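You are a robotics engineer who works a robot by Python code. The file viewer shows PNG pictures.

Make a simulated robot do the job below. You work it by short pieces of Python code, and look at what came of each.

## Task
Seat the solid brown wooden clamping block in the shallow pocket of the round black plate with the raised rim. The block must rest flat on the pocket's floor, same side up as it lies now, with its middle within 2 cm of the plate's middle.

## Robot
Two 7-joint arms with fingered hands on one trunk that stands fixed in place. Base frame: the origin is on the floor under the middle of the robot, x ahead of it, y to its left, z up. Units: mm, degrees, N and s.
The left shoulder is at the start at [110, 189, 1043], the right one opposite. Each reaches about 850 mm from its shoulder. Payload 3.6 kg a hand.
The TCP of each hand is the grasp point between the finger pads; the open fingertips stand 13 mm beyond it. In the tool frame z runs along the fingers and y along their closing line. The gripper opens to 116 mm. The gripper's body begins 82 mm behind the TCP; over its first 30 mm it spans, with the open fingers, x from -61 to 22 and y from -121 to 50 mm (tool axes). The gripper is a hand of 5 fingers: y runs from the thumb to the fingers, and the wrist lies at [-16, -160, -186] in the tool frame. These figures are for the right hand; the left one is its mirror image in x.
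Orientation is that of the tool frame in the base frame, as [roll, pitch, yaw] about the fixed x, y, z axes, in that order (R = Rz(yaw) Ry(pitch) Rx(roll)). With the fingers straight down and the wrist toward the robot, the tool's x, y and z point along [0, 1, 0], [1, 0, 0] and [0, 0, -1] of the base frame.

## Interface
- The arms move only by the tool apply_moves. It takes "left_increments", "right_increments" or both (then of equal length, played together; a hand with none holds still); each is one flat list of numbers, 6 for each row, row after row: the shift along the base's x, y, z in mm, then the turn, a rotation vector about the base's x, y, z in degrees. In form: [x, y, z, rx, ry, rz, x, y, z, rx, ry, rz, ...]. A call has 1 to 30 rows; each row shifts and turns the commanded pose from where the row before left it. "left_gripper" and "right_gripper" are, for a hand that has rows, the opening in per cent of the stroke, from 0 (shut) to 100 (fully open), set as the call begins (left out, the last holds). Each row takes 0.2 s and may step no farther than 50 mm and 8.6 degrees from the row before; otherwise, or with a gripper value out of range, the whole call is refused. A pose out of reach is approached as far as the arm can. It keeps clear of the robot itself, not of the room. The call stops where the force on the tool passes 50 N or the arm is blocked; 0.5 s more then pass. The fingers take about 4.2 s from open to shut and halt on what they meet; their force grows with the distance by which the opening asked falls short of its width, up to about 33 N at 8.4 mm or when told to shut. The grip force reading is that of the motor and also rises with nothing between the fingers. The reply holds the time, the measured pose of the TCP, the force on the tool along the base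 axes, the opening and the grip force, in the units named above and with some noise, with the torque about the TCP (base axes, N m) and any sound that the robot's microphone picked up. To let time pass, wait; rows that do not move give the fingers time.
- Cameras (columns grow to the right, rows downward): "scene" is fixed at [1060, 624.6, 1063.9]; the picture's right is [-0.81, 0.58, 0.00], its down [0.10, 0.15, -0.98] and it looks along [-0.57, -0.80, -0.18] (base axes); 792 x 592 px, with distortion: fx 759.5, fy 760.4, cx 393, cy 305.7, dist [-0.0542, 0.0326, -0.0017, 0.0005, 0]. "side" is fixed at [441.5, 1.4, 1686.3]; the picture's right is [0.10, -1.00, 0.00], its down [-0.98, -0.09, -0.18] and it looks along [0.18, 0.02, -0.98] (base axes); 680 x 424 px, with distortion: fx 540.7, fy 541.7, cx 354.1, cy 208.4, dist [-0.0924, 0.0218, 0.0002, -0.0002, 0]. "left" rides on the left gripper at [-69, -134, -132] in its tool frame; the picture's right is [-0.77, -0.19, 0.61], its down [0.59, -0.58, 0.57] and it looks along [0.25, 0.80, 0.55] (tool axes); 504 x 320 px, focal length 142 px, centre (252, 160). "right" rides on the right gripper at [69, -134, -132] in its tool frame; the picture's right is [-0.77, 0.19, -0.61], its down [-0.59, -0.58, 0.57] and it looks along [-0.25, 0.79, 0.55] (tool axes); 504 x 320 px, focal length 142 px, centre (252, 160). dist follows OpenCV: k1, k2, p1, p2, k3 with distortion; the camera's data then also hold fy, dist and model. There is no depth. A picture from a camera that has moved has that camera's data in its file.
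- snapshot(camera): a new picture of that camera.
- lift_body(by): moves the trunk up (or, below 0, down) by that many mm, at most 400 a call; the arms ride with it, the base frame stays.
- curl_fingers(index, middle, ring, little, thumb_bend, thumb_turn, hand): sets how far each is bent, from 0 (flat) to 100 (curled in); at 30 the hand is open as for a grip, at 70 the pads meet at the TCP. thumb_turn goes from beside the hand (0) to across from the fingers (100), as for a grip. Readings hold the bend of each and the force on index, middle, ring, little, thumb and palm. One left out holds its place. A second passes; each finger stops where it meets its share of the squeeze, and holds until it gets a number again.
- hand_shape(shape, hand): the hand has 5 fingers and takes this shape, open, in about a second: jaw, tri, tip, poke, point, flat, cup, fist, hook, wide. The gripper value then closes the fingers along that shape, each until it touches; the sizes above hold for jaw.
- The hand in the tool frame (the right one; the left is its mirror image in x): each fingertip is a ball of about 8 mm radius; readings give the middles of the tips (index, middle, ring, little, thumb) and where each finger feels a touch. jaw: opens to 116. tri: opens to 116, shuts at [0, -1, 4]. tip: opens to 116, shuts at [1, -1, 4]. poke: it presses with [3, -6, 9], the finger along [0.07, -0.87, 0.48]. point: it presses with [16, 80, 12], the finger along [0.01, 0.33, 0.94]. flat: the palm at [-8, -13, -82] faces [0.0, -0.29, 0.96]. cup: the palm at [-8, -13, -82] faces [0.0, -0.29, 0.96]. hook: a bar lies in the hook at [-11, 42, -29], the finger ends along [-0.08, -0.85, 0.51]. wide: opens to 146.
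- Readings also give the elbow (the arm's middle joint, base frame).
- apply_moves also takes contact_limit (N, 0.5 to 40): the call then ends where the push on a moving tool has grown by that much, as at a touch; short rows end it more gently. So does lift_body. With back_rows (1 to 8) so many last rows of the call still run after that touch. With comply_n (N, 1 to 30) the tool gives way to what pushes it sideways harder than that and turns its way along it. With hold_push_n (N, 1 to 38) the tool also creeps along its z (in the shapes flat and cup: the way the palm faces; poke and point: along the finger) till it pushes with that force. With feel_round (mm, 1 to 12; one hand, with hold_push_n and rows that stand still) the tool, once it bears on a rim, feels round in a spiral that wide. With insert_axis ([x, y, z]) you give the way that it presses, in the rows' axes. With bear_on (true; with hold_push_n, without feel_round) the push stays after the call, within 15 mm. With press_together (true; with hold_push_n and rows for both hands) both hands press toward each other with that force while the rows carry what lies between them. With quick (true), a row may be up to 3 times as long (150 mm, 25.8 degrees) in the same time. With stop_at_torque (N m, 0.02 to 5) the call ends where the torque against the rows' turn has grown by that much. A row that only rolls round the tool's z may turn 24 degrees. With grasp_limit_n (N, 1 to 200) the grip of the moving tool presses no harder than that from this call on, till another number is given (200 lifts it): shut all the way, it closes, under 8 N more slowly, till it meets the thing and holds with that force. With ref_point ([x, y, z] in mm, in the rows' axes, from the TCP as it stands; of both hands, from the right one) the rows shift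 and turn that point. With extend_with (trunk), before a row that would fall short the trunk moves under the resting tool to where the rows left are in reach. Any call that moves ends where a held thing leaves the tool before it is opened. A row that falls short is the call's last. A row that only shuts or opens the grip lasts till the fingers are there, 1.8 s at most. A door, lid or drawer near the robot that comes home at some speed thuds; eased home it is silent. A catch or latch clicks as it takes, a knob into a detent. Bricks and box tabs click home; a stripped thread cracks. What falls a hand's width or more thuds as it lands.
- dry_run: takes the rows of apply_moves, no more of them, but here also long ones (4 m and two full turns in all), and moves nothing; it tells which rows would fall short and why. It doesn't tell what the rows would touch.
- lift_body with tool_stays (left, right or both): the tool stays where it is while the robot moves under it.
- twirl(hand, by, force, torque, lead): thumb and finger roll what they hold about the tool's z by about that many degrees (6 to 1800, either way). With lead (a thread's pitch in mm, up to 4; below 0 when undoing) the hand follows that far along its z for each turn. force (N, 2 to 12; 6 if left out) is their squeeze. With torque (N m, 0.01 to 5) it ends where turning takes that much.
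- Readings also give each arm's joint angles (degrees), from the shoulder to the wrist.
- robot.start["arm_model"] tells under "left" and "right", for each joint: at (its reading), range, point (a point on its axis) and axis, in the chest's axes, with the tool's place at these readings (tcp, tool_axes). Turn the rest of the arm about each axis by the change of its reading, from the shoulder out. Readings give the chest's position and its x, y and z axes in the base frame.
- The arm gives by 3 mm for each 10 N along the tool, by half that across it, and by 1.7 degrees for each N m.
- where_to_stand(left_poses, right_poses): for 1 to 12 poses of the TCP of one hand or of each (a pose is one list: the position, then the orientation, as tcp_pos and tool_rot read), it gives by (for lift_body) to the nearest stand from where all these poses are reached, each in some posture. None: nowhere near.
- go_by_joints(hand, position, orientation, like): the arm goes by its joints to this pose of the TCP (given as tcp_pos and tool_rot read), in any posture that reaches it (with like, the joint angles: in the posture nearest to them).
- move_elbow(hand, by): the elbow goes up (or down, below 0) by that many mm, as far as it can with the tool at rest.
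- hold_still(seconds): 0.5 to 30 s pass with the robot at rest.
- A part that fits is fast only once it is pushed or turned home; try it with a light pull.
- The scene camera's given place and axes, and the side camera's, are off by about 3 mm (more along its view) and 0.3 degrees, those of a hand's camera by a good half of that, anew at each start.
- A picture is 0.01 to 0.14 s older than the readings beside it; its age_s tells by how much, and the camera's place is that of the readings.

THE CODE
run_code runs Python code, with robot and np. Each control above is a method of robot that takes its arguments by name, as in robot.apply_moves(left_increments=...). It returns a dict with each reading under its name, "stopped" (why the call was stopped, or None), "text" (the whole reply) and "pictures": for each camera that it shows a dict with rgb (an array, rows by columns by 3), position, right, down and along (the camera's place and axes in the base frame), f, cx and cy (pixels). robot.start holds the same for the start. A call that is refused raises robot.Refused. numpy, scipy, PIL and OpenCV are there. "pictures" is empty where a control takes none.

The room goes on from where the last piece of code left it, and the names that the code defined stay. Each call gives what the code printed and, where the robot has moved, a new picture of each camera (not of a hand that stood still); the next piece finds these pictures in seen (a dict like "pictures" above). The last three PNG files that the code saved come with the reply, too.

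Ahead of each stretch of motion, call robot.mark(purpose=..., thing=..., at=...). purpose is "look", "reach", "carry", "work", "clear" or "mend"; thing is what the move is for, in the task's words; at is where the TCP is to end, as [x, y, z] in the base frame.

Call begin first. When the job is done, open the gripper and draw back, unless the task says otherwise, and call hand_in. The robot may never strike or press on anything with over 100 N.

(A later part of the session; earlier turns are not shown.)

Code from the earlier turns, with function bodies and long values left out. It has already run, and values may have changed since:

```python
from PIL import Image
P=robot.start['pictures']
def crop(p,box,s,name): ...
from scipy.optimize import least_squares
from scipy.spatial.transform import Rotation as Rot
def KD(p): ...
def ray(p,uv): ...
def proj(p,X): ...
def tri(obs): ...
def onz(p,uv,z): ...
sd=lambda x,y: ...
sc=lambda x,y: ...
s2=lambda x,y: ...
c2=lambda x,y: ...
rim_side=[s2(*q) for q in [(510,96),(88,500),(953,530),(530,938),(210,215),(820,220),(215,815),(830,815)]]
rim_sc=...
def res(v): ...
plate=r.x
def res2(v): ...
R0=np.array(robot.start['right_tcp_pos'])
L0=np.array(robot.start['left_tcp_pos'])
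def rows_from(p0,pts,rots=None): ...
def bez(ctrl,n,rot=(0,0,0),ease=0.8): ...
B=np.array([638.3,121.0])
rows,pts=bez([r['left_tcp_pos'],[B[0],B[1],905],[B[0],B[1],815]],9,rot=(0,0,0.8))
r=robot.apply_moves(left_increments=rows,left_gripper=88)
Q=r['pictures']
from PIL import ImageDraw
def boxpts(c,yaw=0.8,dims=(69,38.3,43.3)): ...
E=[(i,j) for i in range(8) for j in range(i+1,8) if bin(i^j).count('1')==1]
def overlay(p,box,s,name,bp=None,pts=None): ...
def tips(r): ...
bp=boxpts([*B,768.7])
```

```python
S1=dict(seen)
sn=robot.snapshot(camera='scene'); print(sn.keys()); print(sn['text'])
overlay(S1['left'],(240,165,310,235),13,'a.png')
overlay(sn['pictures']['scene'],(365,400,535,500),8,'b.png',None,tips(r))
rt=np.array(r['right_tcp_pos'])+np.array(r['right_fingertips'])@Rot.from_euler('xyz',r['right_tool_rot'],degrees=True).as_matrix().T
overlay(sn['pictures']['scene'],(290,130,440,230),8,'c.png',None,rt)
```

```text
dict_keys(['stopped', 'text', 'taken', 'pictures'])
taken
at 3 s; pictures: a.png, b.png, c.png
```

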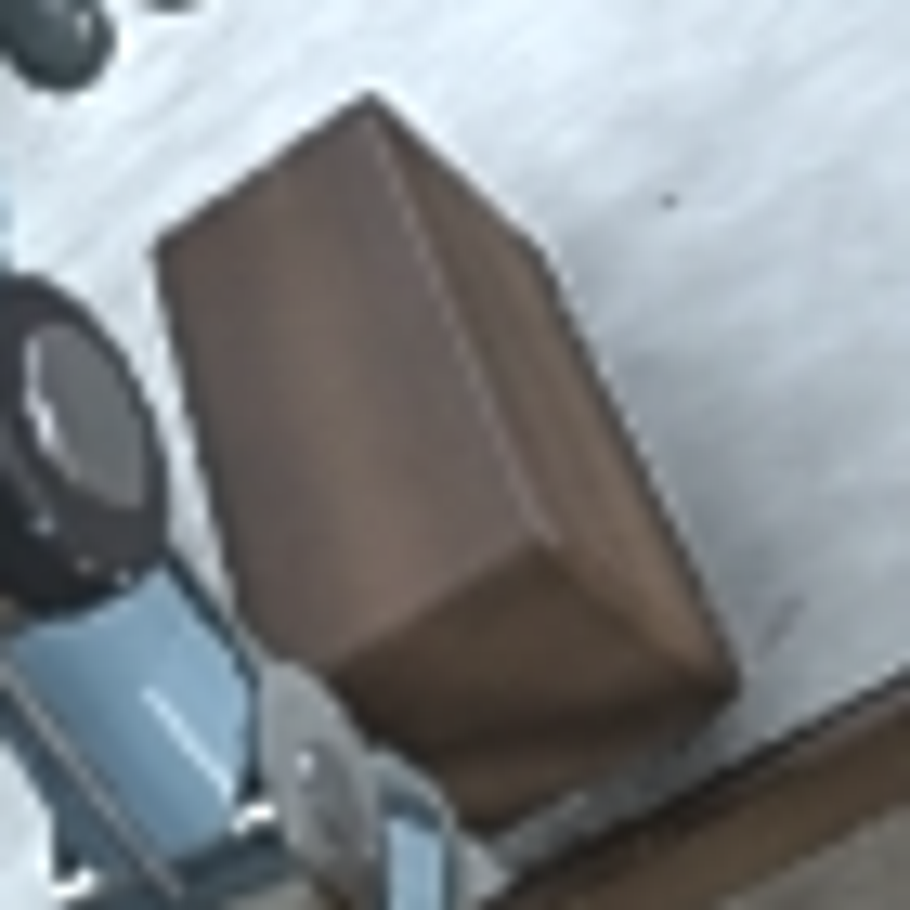

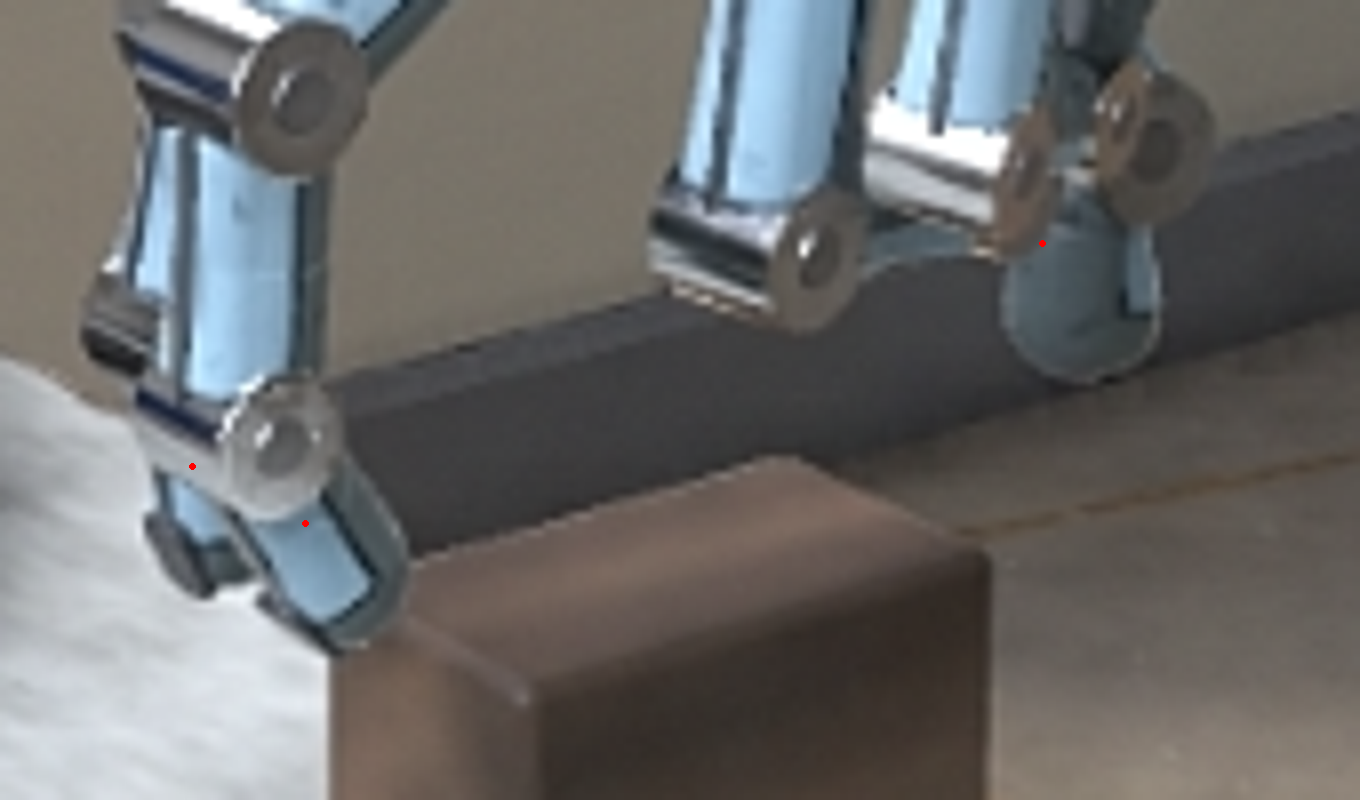

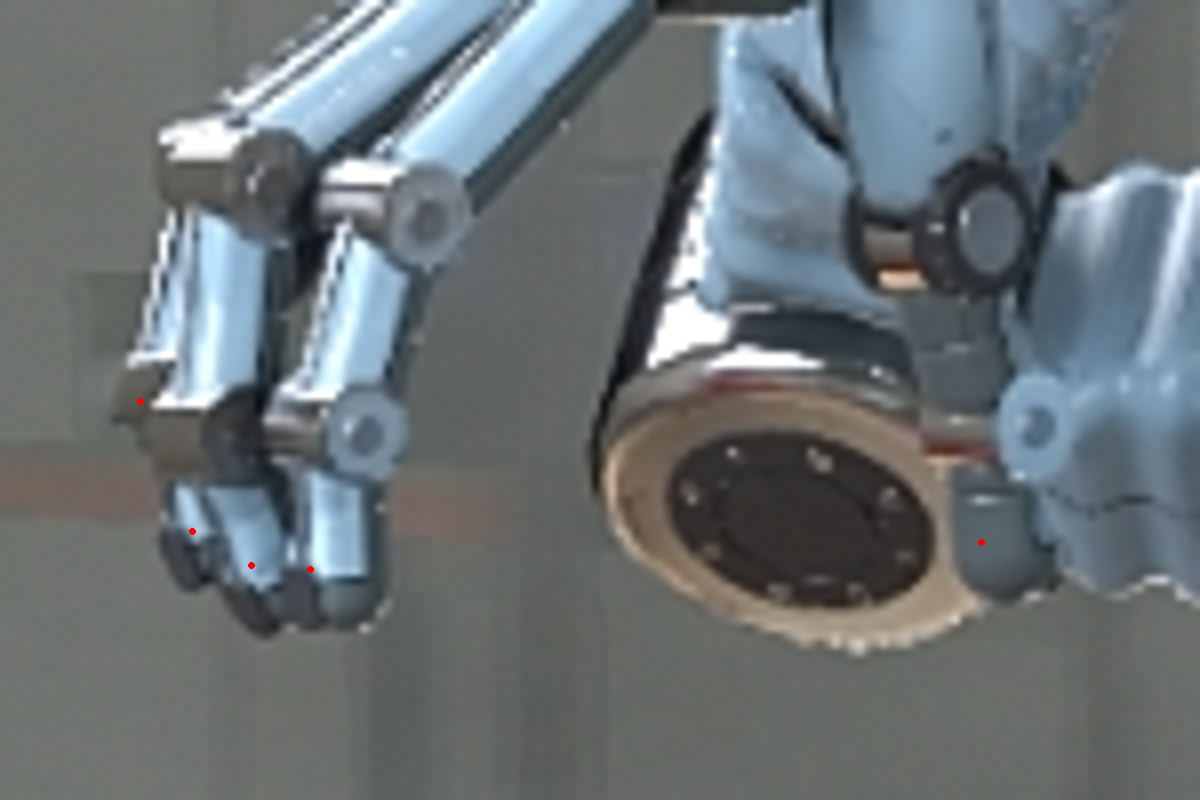

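```python
lf=lambda x,y:(240+x/13-.5,165+y/13-.5)
l0=lambda x,y:(300+x/7-.5,80+y/7-.5)
def adj(p,v):
    q=dict(p); A=np.array([p['right'],p['down'],p['along']])
    q['position']=np.array(p['position'])+v[:3]@A
    A2=Rot.from_rotvec(v[3:],degrees=True).as_matrix()@A
    q['right'],q['down'],q['along']=A2; return q
# corner index: sx*4+sy*2+sz (0 near/right/bottom)
obs=[('side',P['side'],7,sd(328,286)),('side',P['side'],5,sd(529,305)),('side',P['side'],1,sd(493,660)),('side',P['side'],3,sd(291,640)),('side',P['side'],2,sd(315,686)),
('scene',P['scene'],7,sc(333,378)),('scene',P['scene'],5,sc(127,268)),('scene',P['scene'],1,sc(585,128)),('scene',P['scene'],3,sc(797,232)),('scene',P['scene'],2,sc(787,578)),('scene',P['scene'],6,sc(330,742)),('scene',P['scene'],4,sc(127,618)),
('left',S1['left'],7,lf(150,248)),('left',S1['left'],5,lf(370,88)),('left',S1['left'],4,lf(545,250)),('left',S1['left'],0,lf(748,695)),('left',S1['left'],1,lf(542,532)),
('left',P['left'],7,l0(95,682)),('left',P['left'],5,l0(170,630)),('left',P['left'],1,l0(277,772)),('left',P['left'],3,l0(192,808)),('left',P['left'],0,l0(313,805))]
T=tips(r)
tobs=[('scene',P['scene'],T[4],(365+1082/8-.5,400+308/8-.5)),('scene',P['scene'],T[1],(365+338/8-.5,400+578/8-.5)),('scene',P['scene'],rt[0],(290+342/8-.5,130+588/8-.5)),('scene',P['scene'],rt[4],(290+1003/8-.5,130+555/8-.5)),
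('left',S1['left'],T[0],(200+372/7-.5,120+291/7-.5)),('left',S1['left'],T[1],(200+314/7-.5,120+337/7-.5))]
rim_l0=[l0(*q) for q in [(238,378),(968,245),(720,107),(480,152),(880,140),(300,252)]]
def cams(v): return {'side':v[0:6],'scene':v[6:12],'left':v[12:18]}
def resid(v):
    C=cams(v); b=boxpts(v[18:21],v[21],v[22:25]); o=[]
    for c,p,i,uv in obs: o+=list((proj(adj(p,C[c]),b[i])[0]-uv)/0.6)
    for c,p,X,uv in tobs: o+=list((proj(adj(p,C[c]),X)[0]-uv)/(1.5 if c=='scene' else .7))
    pl=v[25:29]
    for c,p,qs in (('side',P['side'],rim_side),('scene',P['scene'],rim_sc),('left',P['left'],rim_l0)):
        o+=[(np.linalg.norm(onz(adj(p,C[c]),q,pl[2])[:2]-pl[:2])-pl[3])/2 for q in qs]
    o+=list(v[0:12]/np.tile([3,3,5,.3,.3,.3],2))+list(v[12:18]/np.array([1.7,1.7,2.5,.2,.2,.2]))
    return o
f=least_squares(resid,np.r_[np.zeros(18),638,121,769,.8,69,38,43,plate],diff_step=None)
print(np.round(f.x,2), np.abs(f.fun).max()); CAL=cams(f.x); fit=f.x
```

```text
[ 7.4000e-01 -4.6000e-01 -1.4800e+00 -1.4000e-01 -2.3000e-01  1.5000e-01
 -1.8100e+00 -4.3100e+00  3.9000e+00  1.0000e-02  1.2000e-01 -5.0000e-02
 -1.2600e+00 -1.0200e+00 -2.1500e+00 -1.6000e-01 -5.0000e-02  2.0000e-01
  6.3980e+02  1.1680e+02  7.7295e+02  4.0000e-02  6.8270e+01  3.7240e+01
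  4.3180e+01  7.3125e+02 -9.9350e+01  7.7175e+02  1.1010e+02] 4.58770472567906
at 3 s; pictures: none, as the robot has not moved
```

```python
G=np.array([639.6,117.6,780.0])
robot.mark(purpose="reach",thing="solid brown wooden clamping block",at=list(G))
p0=np.array(r['left_tcp_pos']); 
cmd=np.array([B[0],B[1],815.0])
rows,pts=bez([cmd,[G[0],G[1],800],G],4,rot=(0,0,-0.4))
r=robot.apply_moves(left_increments=rows); print(r['stopped'],r['left_tcp_pos'],r['left_contact_force'],r['left_finger forces'])
if r['stopped'] is None and np.linalg.norm(r['left_contact_force'])<3:
    r=robot.apply_moves(left_increments=[0]*6,left_gripper=0,grasp_limit_n=14); print(r['text'])
```

```text
None [638.1, 116.8, 779.9] [-0.4, 0.0, 0.6] [0.0, 0.0, 0.0, 0.0, 0.0, 0.1]
time: 6.0
left_tcp_pos: [637.3, 115.8, 779.7]
left_tool_rot: [179.9, 0.0, 90.1]
left_contact_force: [-0.2, -0.8, 1.4]
left_mean force: [-0.13, 0.18, 0.19]
left_wrist_torque: [0.02, -0.06, -0.04]
left_finger_gap: 77.0
left_grip_force: 14.3
left_shape: tri
left_bend: [45.0, 45.0, 98.0, 99.0, 42.0, 99.0]
left_finger forces: [7.1, 7.1, 0.0, 0.0, 14.5, 0.0]
left_fingertips: [[-9.4, 43.7, 5.2], [9.1, 43.1, 4.0], [25.0, -27.4, -57.6], [37.3, -28.2, -65.6], [0.1, -48.5, 5.5]]
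left_touch: [[-9.8, 39.0, 5.0], [9.0, 39.5, 4.7], -, -, [-3.1, -30.8, -15.1]]
left_joint angles: [55.2, 46.9, -38.1, 112.7, 23.8, -82.1, 58.2]
left_elbow: [323.2, 365.9, 890.3]
right_tcp_pos: [516.4, -186.6, 1027.6]
right_tool_rot: [179.9, 0.0, 89.9]
right_contact_force: [0.2, -0.1, 0.1]
right_mean force: [-0.09, -0.01, -0.12]
right_wrist_torque: [0.0, -0.02, -0.02]
right_finger_gap: 115.8
right_grip_force: 0.0
right_shape: jaw
right_bend: [30.0, 30.0, 30.0, 30.0, 30.0, 98.0]
right_finger forces: [0.0, 0.0, 0.1, 0.1, 0.0, 0.0]
right_fingertips: [[8.7, 66.4, 4.8], [-9.9, 65.8, 4.9], [-28.1, 65.9, 0.2], [-43.8, 66.0, -19.7], [0.4, -67.3, 4.0]]
right_joint angles: [74.0, 72.5, -14.1, 132.0, 69.3, -106.0, 61.8]
right_elbow: [301.3, -435.3, 1052.7]
left joints allow a turn about the tool's z of: [100.0, -40.0]
trunk travel left (down, up): [-233.0, 530.0]
chest position: [70.4, -1.3, 1040.4]
chest axes: [[0.9725, 0.0, -0.2331], [0.0, 1.0, 0.0001], [0.2331, -0.0001, 0.9725]]
at 6 s; pictures: scene, left, side
```

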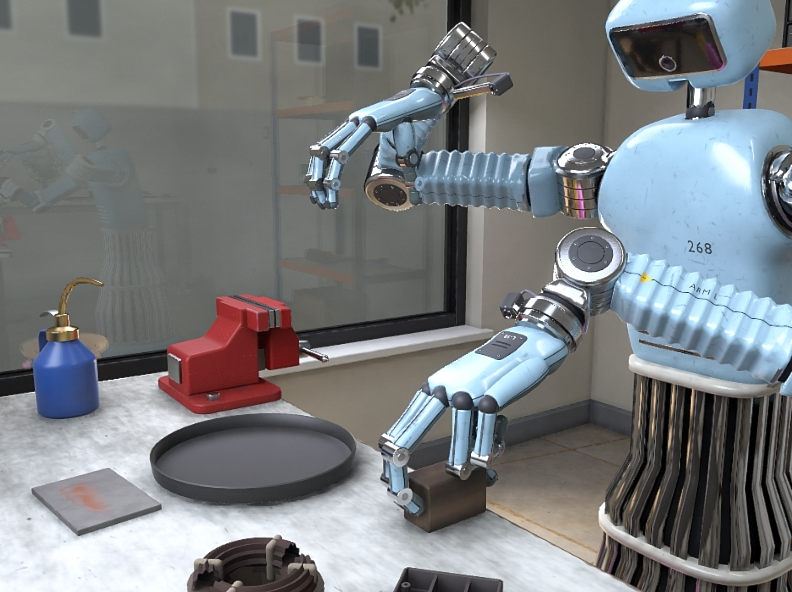

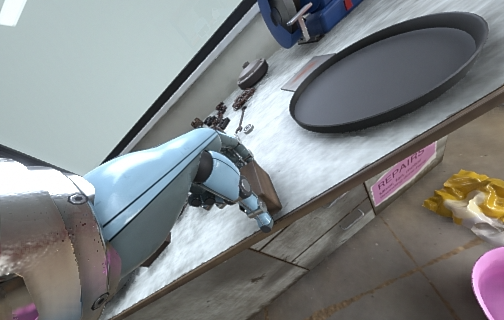

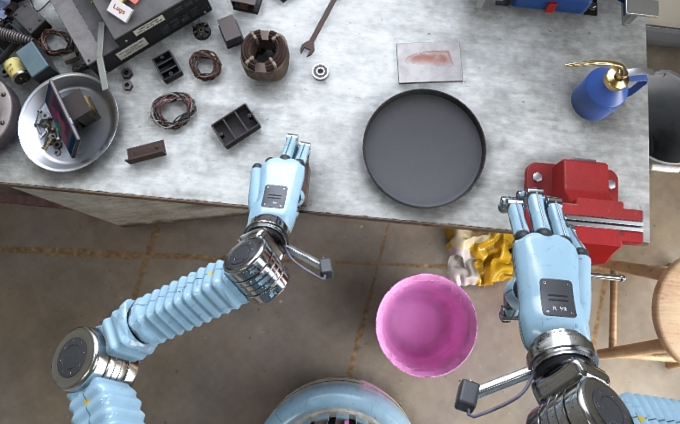

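```python
bp=boxpts(fit[18:21],fit[21],fit[22:25])
overlay(adj(seen['left'],CAL['left']),(205,130,305,240),9,'a.png',bp,tips(r))
overlay(adj(seen['scene'],CAL['scene']),(370,420,520,545),7,'b.png',bp,tips(r))
rg=r
pts=[(638,116,800),(660,60,822),(700,-30,822),(727,-97,800),(727,-97,780),(727,-97,830),(650,-10,890)]
print(robot.dry_run(left_increments=rows_from(r['left_tcp_pos'],pts,[(0,0,0),(0,0,-8),(0,0,-12),(0,0,-10),(0,0,0),(0,0,0),(0,0,0)]))['text'])
```

```text
every row is in reach
left fingertips at the last pose, as now bent (base frame): [[685.0, -38.0, 885.0], [694.0, -23.0, 885.0], [640.0, 26.0, 947.0], [645.0, 37.0, 956.0], [609.0, 15.0, 885.0]]
at 6 s; pictures: scene, side, a.png, b.png
```

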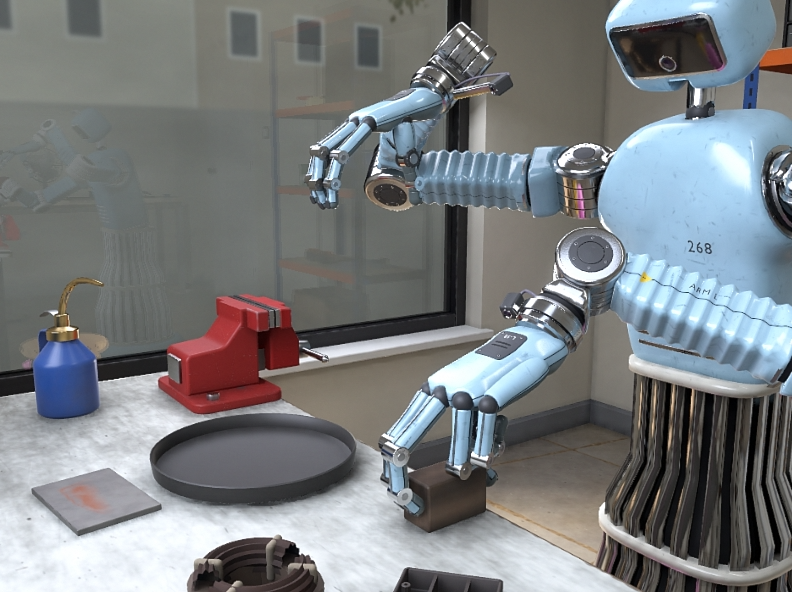

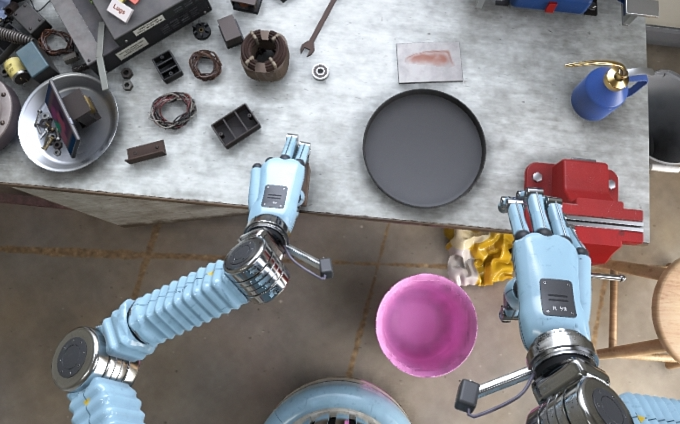

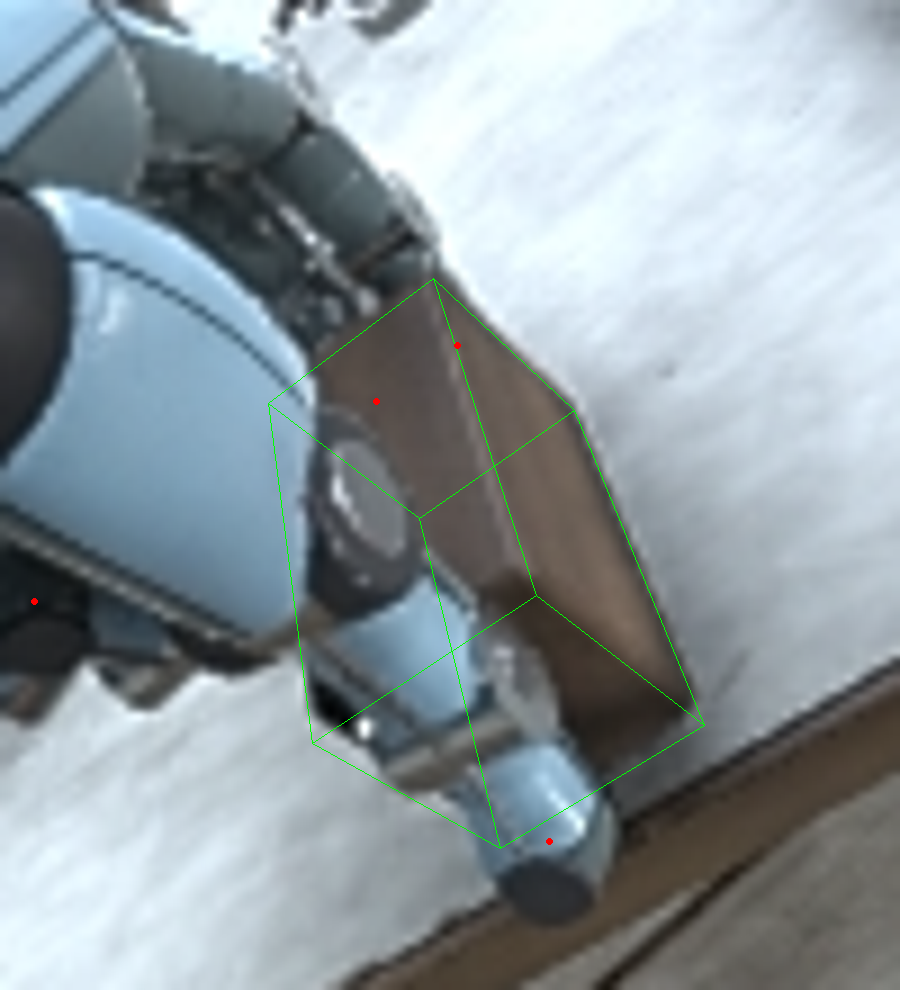

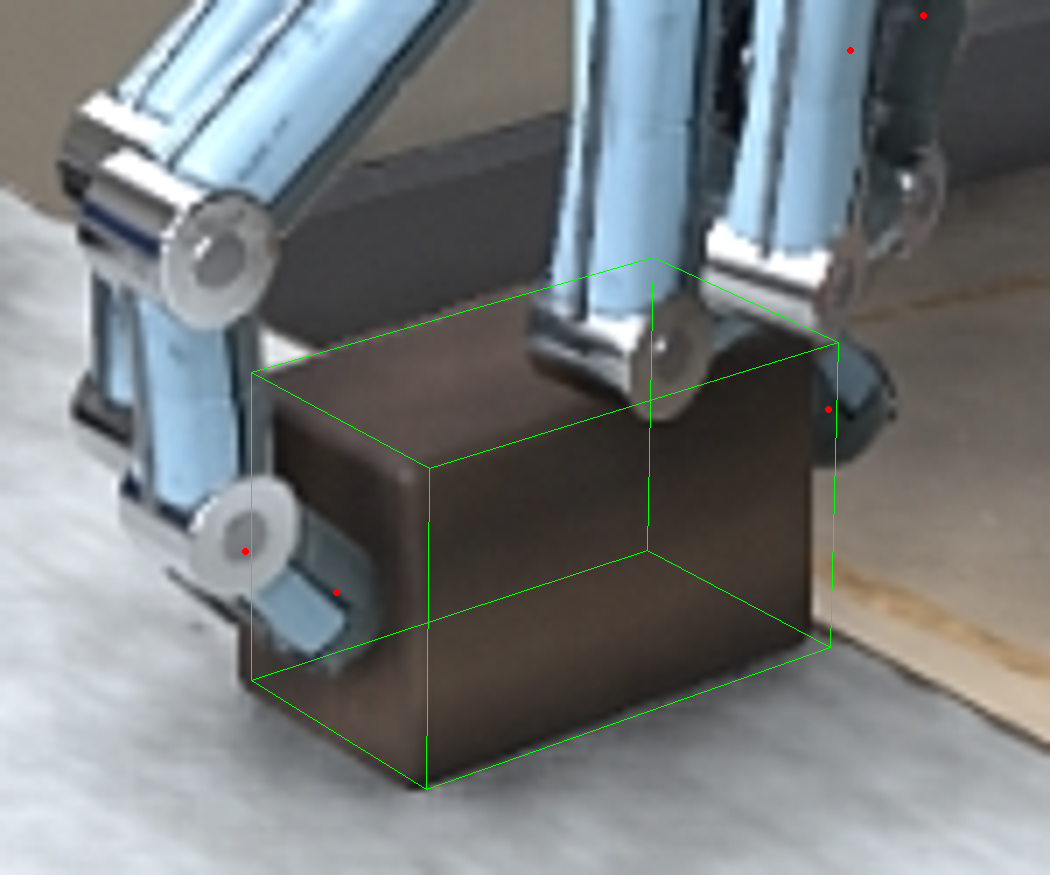

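```python
Tg=np.array([727.0,-97.5])
robot.mark(purpose="carry",thing="solid brown wooden clamping block",at=[Tg[0],Tg[1],784])
p0=np.array(r['left_tcp_pos'])
rows,pts=bez([p0,p0+[3,-3,72],[*Tg,852],[*Tg,799]],12,rot=(0,0,-30))
r=robot.apply_moves(left_increments=rows); print(r['text'])
```

```text
time: 8.9
left_tcp_pos: [728.0, -95.3, 799.2]
left_tool_rot: [179.8, 0.1, 60.3]
left_contact_force: [-0.4, -0.4, -1.8]
left_wrist_torque: [0.03, 0.0, -0.01]
left_finger_gap: 77.2
left_grip_force: 14.4
left_shape: tri
left_bend: [45.0, 45.0, 100.0, 100.0, 42.0, 99.0]
left_finger forces: [7.2, 7.6, 0.0, 0.0, 14.6, 0.0]
left_fingertips: [[-9.5, 44.2, 4.7], [9.1, 43.1, 4.0], [26.2, -24.9, -65.1], [37.9, -26.8, -71.9], [0.1, -48.5, 5.5]]
left_touch: [[-9.8, 38.7, 4.7], [8.6, 37.7, 5.4], -, -, [-3.0, -30.4, -15.0]]
left_joint angles: [78.0, 22.3, -44.9, 70.4, 39.6, -58.8, 26.2]
left_elbow: [404.0, 208.9, 936.1]
right_tcp_pos: [517.5, -186.1, 1028.3]
right_tool_rot: [180.0, 0.0, 89.9]
right_contact_force: [0.2, -0.9, -0.6]
right_wrist_torque: [-0.01, 0.04, 0.03]
right_finger_gap: 115.8
right_grip_force: 0.1
right_shape: jaw
right_bend: [30.0, 30.0, 30.0, 30.0, 30.0, 98.0]
right_finger forces: [0.1, 0.1, 0.1, 0.1, 0.1, 0.1]
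right_fingertips: [[8.7, 66.4, 4.8], [-9.9, 65.8, 4.9], [-28.1, 65.9, 0.2], [-43.8, 66.0, -19.7], [0.4, -67.3, 4.0]]
right_joint angles: [73.8, 72.4, -14.1, 132.1, 69.2, -105.9, 61.8]
right_elbow: [302.3, -434.6, 1052.7]
left joints allow a turn about the tool's z of: [40.0, -50.0]
trunk travel left (down, up): [-233.0, 530.0]
chest position: [69.0, -0.2, 1041.0]
chest axes: [[0.9726, 0.0001, -0.2325], [-0.0001, 1.0, 0.0003], [0.2325, -0.0003, 0.9726]]
at 9 s; pictures: scene, left, side
```

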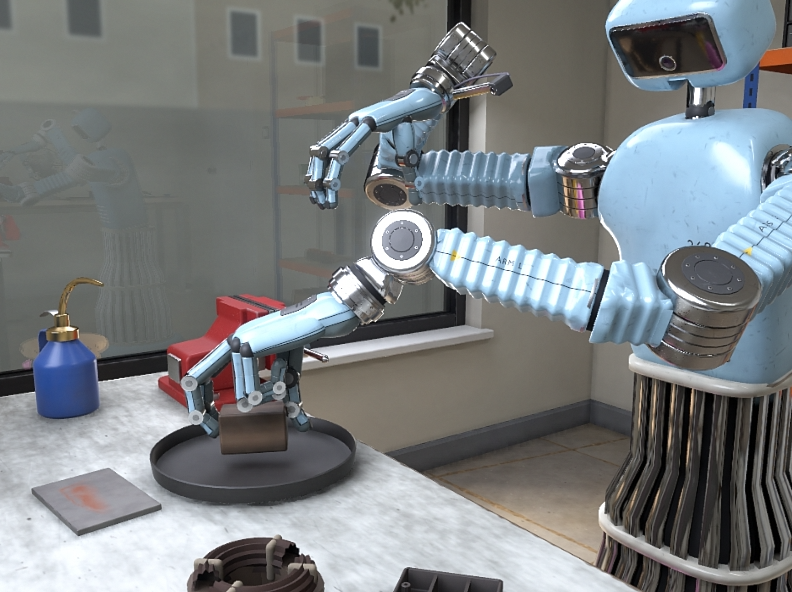

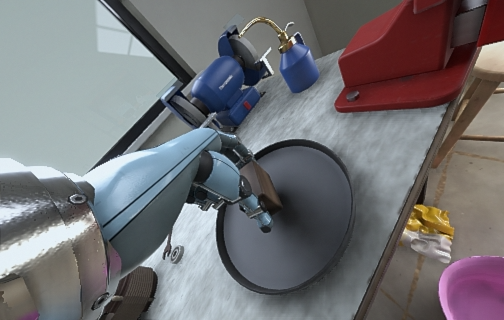

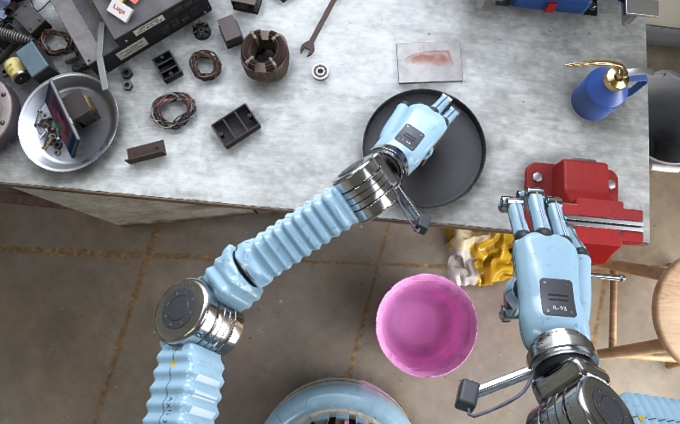

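```python
robot.mark(purpose="carry",thing="solid brown wooden clamping block",at=[Tg[0],Tg[1],783])
rows=[-0.5,-1,-5,0,0,0, -0.5,-1,-4,0,0,0, 0,0,-3,0,0,0]+[0,0,-1.5,0,0,0]*7
r=robot.apply_moves(left_increments=rows,contact_limit=2.5); print(r['text'])
```

```text
time: 10.9
left_tcp_pos: [729.4, -98.9, 785.1]
left_tool_rot: [179.8, 0.1, 60.4]
left_contact_force: [0.2, 0.4, -0.2]
left_wrist_torque: [-0.02, -0.02, 0.03]
left_finger_gap: 77.2
left_grip_force: 14.4
left_shape: tri
left_bend: [45.0, 45.0, 100.0, 100.0, 42.0, 99.0]
left_finger forces: [7.2, 7.6, 0.0, 0.0, 15.1, 0.1]
left_fingertips: [[-9.5, 44.2, 4.7], [9.1, 43.1, 4.0], [26.2, -24.9, -65.1], [37.9, -26.8, -71.9], [0.1, -48.5, 5.5]]
left_touch: [[-9.4, 39.6, 4.9], [8.8, 38.0, 5.2], -, -, [-2.6, -30.4, -15.3]]
left_joint angles: [76.8, 21.3, -45.4, 69.3, 38.3, -57.1, 26.3]
left_elbow: [402.4, 207.1, 925.1]
right_tcp_pos: [517.2, -185.9, 1028.6]
right_tool_rot: [180.0, 0.0, 89.9]
right_contact_force: [0.9, 0.0, -0.6]
right_wrist_torque: [-0.04, -0.02, 0.02]
right_finger_gap: 115.8
right_grip_force: 0.1
right_shape: jaw
right_bend: [30.0, 30.0, 30.0, 30.0, 30.0, 98.0]
right_finger forces: [0.1, 0.0, 0.0, 0.0, 0.0, 0.0]
right_fingertips: [[8.7, 66.4, 4.8], [-9.9, 65.8, 4.9], [-28.1, 65.9, 0.2], [-43.8, 66.0, -19.7], [0.4, -67.3, 4.0]]
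right_joint angles: [73.9, 72.4, -14.1, 132.0, 69.2, -106.0, 61.9]
right_elbow: [302.3, -434.6, 1052.7]
left joints allow a turn about the tool's z of: [30.0, -60.0]
trunk travel left (down, up): [-234.0, 529.0]
chest position: [68.8, -0.1, 1041.0]
chest axes: [[0.9726, 0.0001, -0.2323], [0.0, 1.0, 0.0002], [0.2323, -0.0002, 0.9726]]
stopped in row 7 (left hand): the force on the tool changed by as much as was asked; the commanded pose now lies on the row's line, as far along as the tool got
at 11 s; pictures: scene, left, side
```

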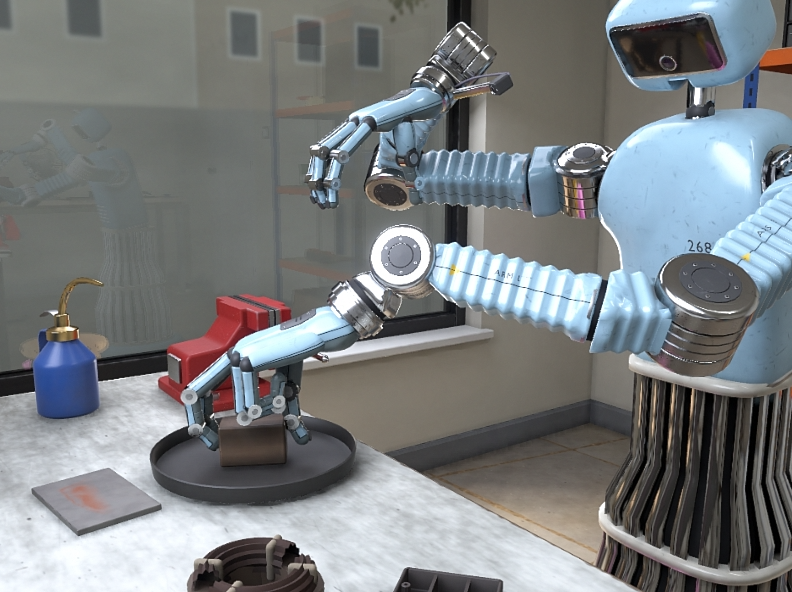

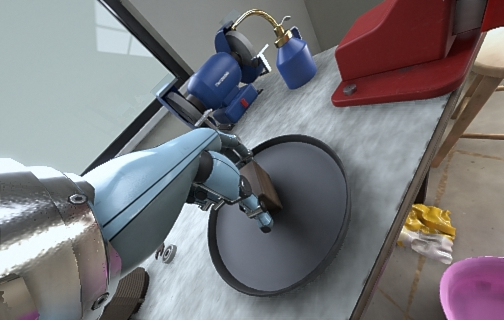

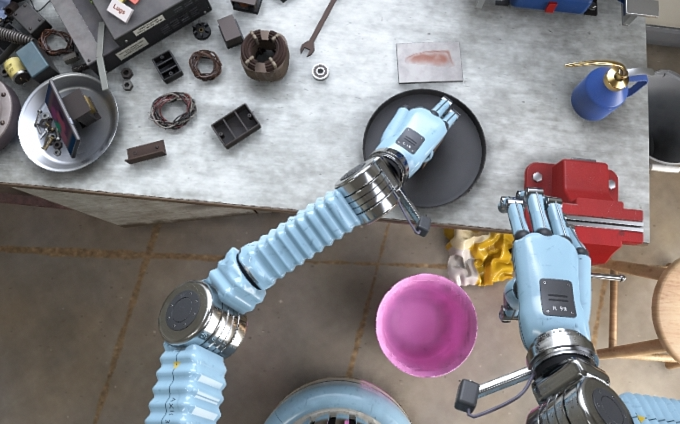

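```python
End=np.array([625.,40.,900.])
robot.mark(purpose="clear",thing="solid brown wooden clamping block",at=list(End))
r=robot.apply_moves(left_increments=[0]*6,left_gripper=90)
print(r['stopped'],r['left_finger_gap'],r['left_finger forces'],r['left_fingertips'])
if r['left_finger_gap']>95 and max(r['left_finger forces'])<0.6:
    p0=np.array(r['left_tcp_pos'])
    rows,pts=bez([p0,p0+[0,0,60],p0+[-5,5,100],End],9)
    r=robot.apply_moves(left_increments=rows); print(r['text'])
```

```text
None 105.1 [0.0, 0.0, 0.1, 0.0, 0.0, 0.0] [[-10.8, 60.2, 3.2], [9.4, 60.1, 4.5], [25.9, -25.7, -52.8], [36.9, -28.8, -59.5], [0.2, -62.1, 4.5]]
time: 14.7
left_tcp_pos: [622.7, 39.8, 900.0]
left_tool_rot: [179.9, 0.0, 60.4]
left_contact_force: [0.1, 0.0, 0.0]
left_wrist_torque: [0.0, 0.02, -0.02]
left_finger_gap: 104.9
left_grip_force: 0.0
left_shape: tri
left_bend: [34.0, 34.0, 95.0, 96.0, 33.0, 98.0]
left_finger forces: [0.1, 0.0, 0.0, 0.0, 0.0, 0.0]
left_fingertips: [[-10.8, 60.2, 3.2], [9.4, 60.1, 4.5], [25.8, -25.6, -51.4], [36.9, -28.8, -59.5], [-0.5, -61.4, 4.5]]
left_joint angles: [68.3, 48.5, -31.1, 111.1, 52.6, -78.0, 31.7]
left_elbow: [359.8, 354.0, 952.8]
right_tcp_pos: [517.3, -185.9, 1028.8]
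right_tool_rot: [180.0, 0.0, 89.9]
right_contact_force: [0.1, 0.1, -0.3]
right_wrist_torque: [-0.02, 0.02, 0.04]
right_finger_gap: 115.8
right_grip_force: 0.0
right_shape: jaw
right_bend: [30.0, 30.0, 30.0, 30.0, 30.0, 98.0]
right_finger forces: [0.0, 0.1, 0.1, 0.0, 0.0, 0.0]
right_fingertips: [[8.7, 66.4, 4.8], [-9.9, 65.8, 4.9], [-28.1, 65.9, 0.2], [-43.8, 66.0, -19.7], [0.4, -67.3, 4.0]]
right_joint angles: [73.9, 72.4, -14.1, 132.0, 69.2, -106.0, 61.9]
right_elbow: [302.3, -434.6, 1052.7]
left joints allow a turn about the tool's z of: [80.0, -120.0]
trunk travel left (down, up): [-234.0, 529.0]
chest position: [68.9, -0.0, 1041.0]
chest axes: [[0.9726, 0.0001, -0.2324], [0.0, 1.0, 0.0001], [0.2324, -0.0001, 0.9726]]
at 15 s; pictures: scene, left, side
```

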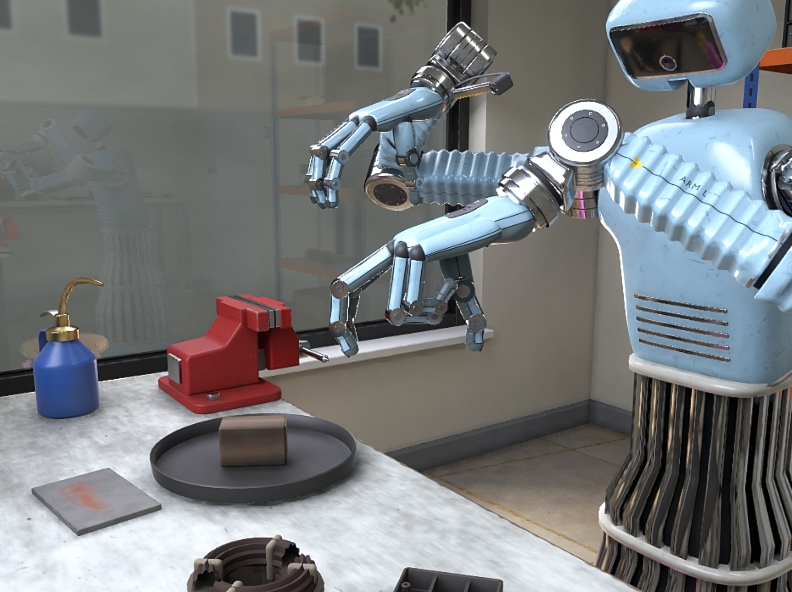

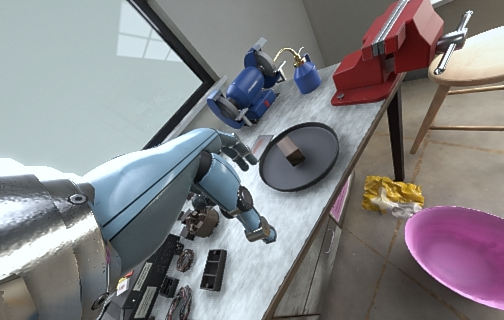

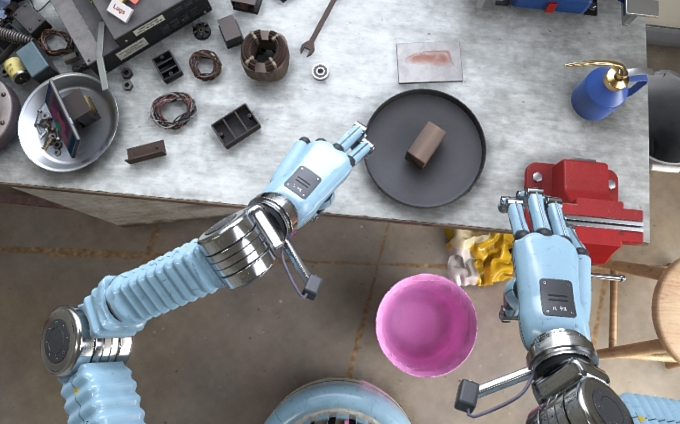

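```python
pc=fit[25:27]; bp=boxpts([*pc,fit[20]+5],-30,fit[22:25])
a=np.linspace(0,2*np.pi,24,endpoint=False); rim=np.c_[pc[0]+fit[28]*np.cos(a),pc[1]+fit[28]*np.sin(a),np.full(24,fit[27])]
overlay(adj(seen['side'],CAL['side']),(350,75,500,225),7,'a.png',bp,rim)
overlay(adj(seen['scene'],CAL['scene']),(135,395,375,520),6,'b.png',bp,rim)
```

```text
at 15 s; pictures: a.png, b.png
```

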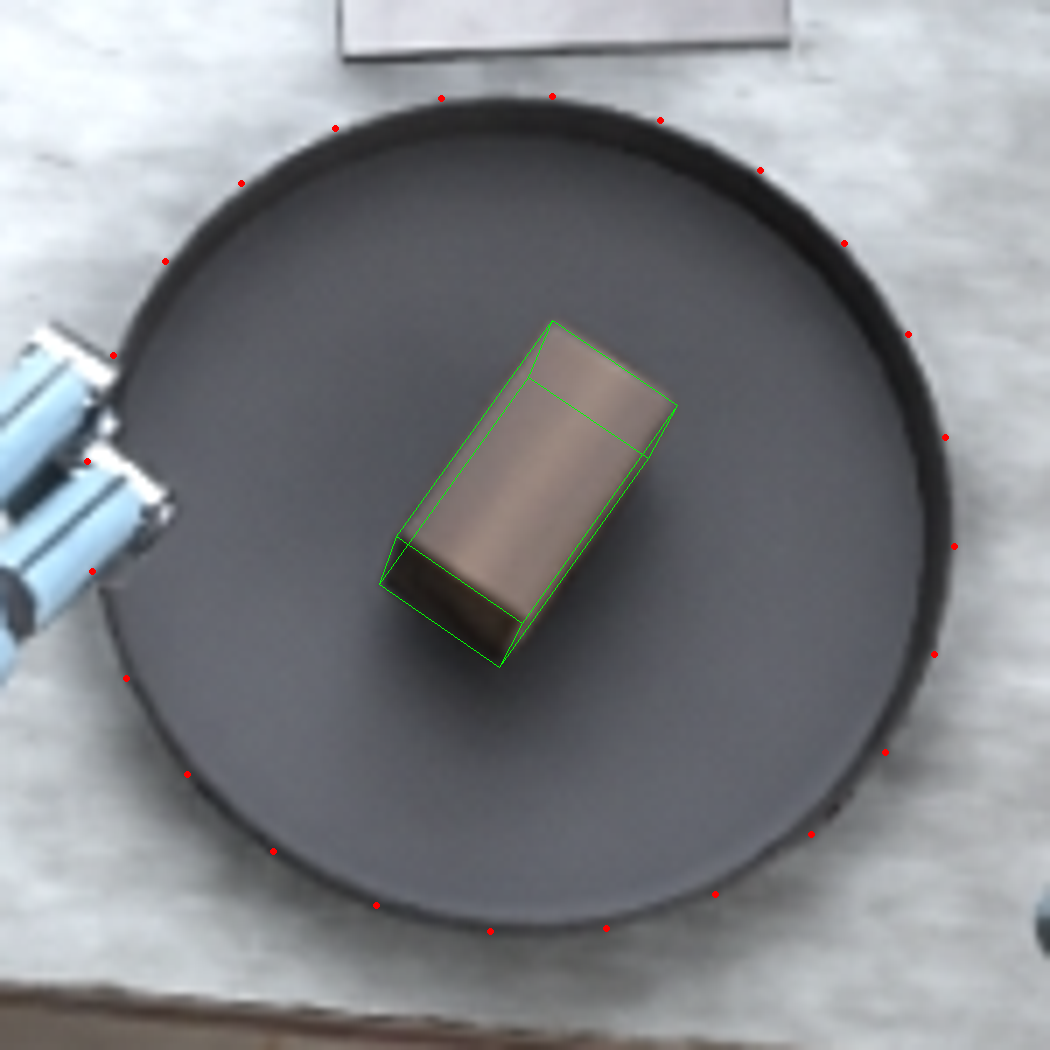

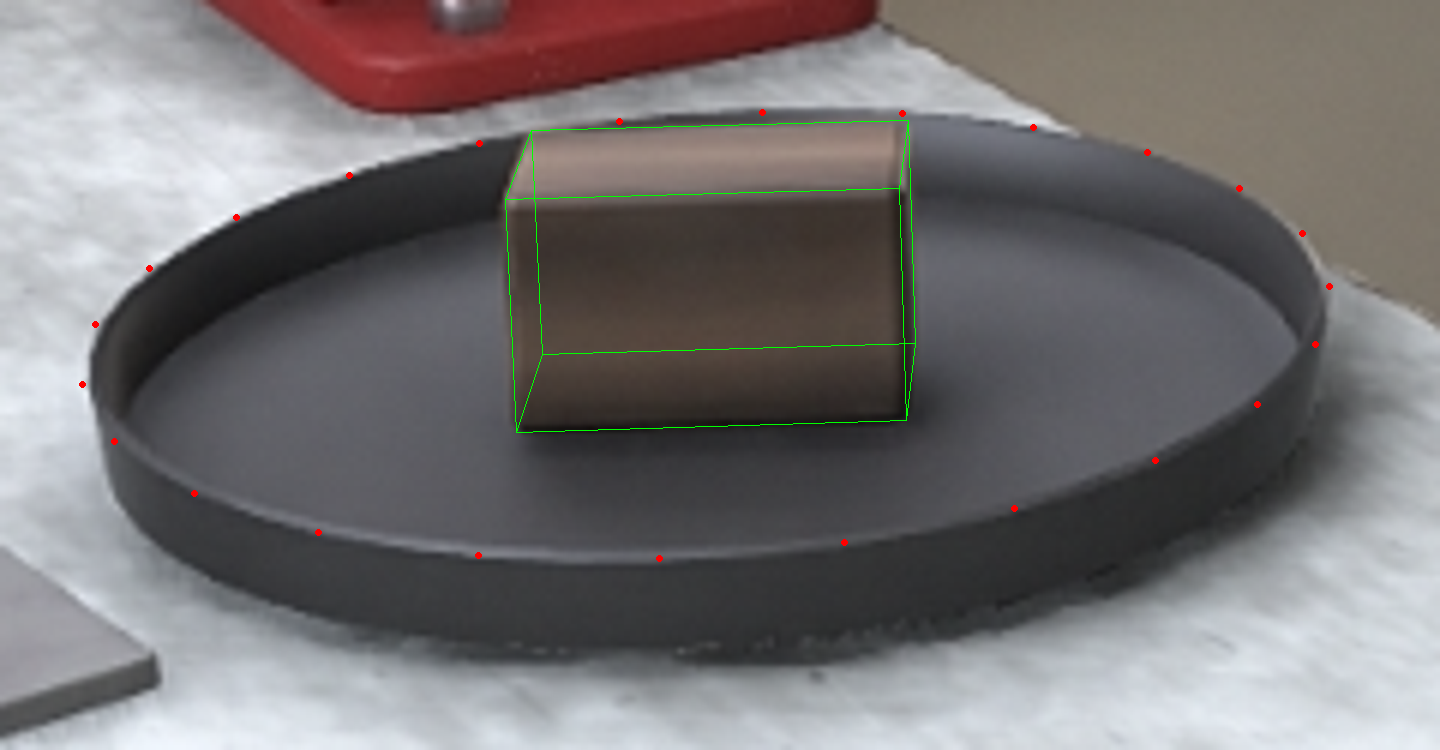

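Request:
hand_in()

```text
Handed in.
```

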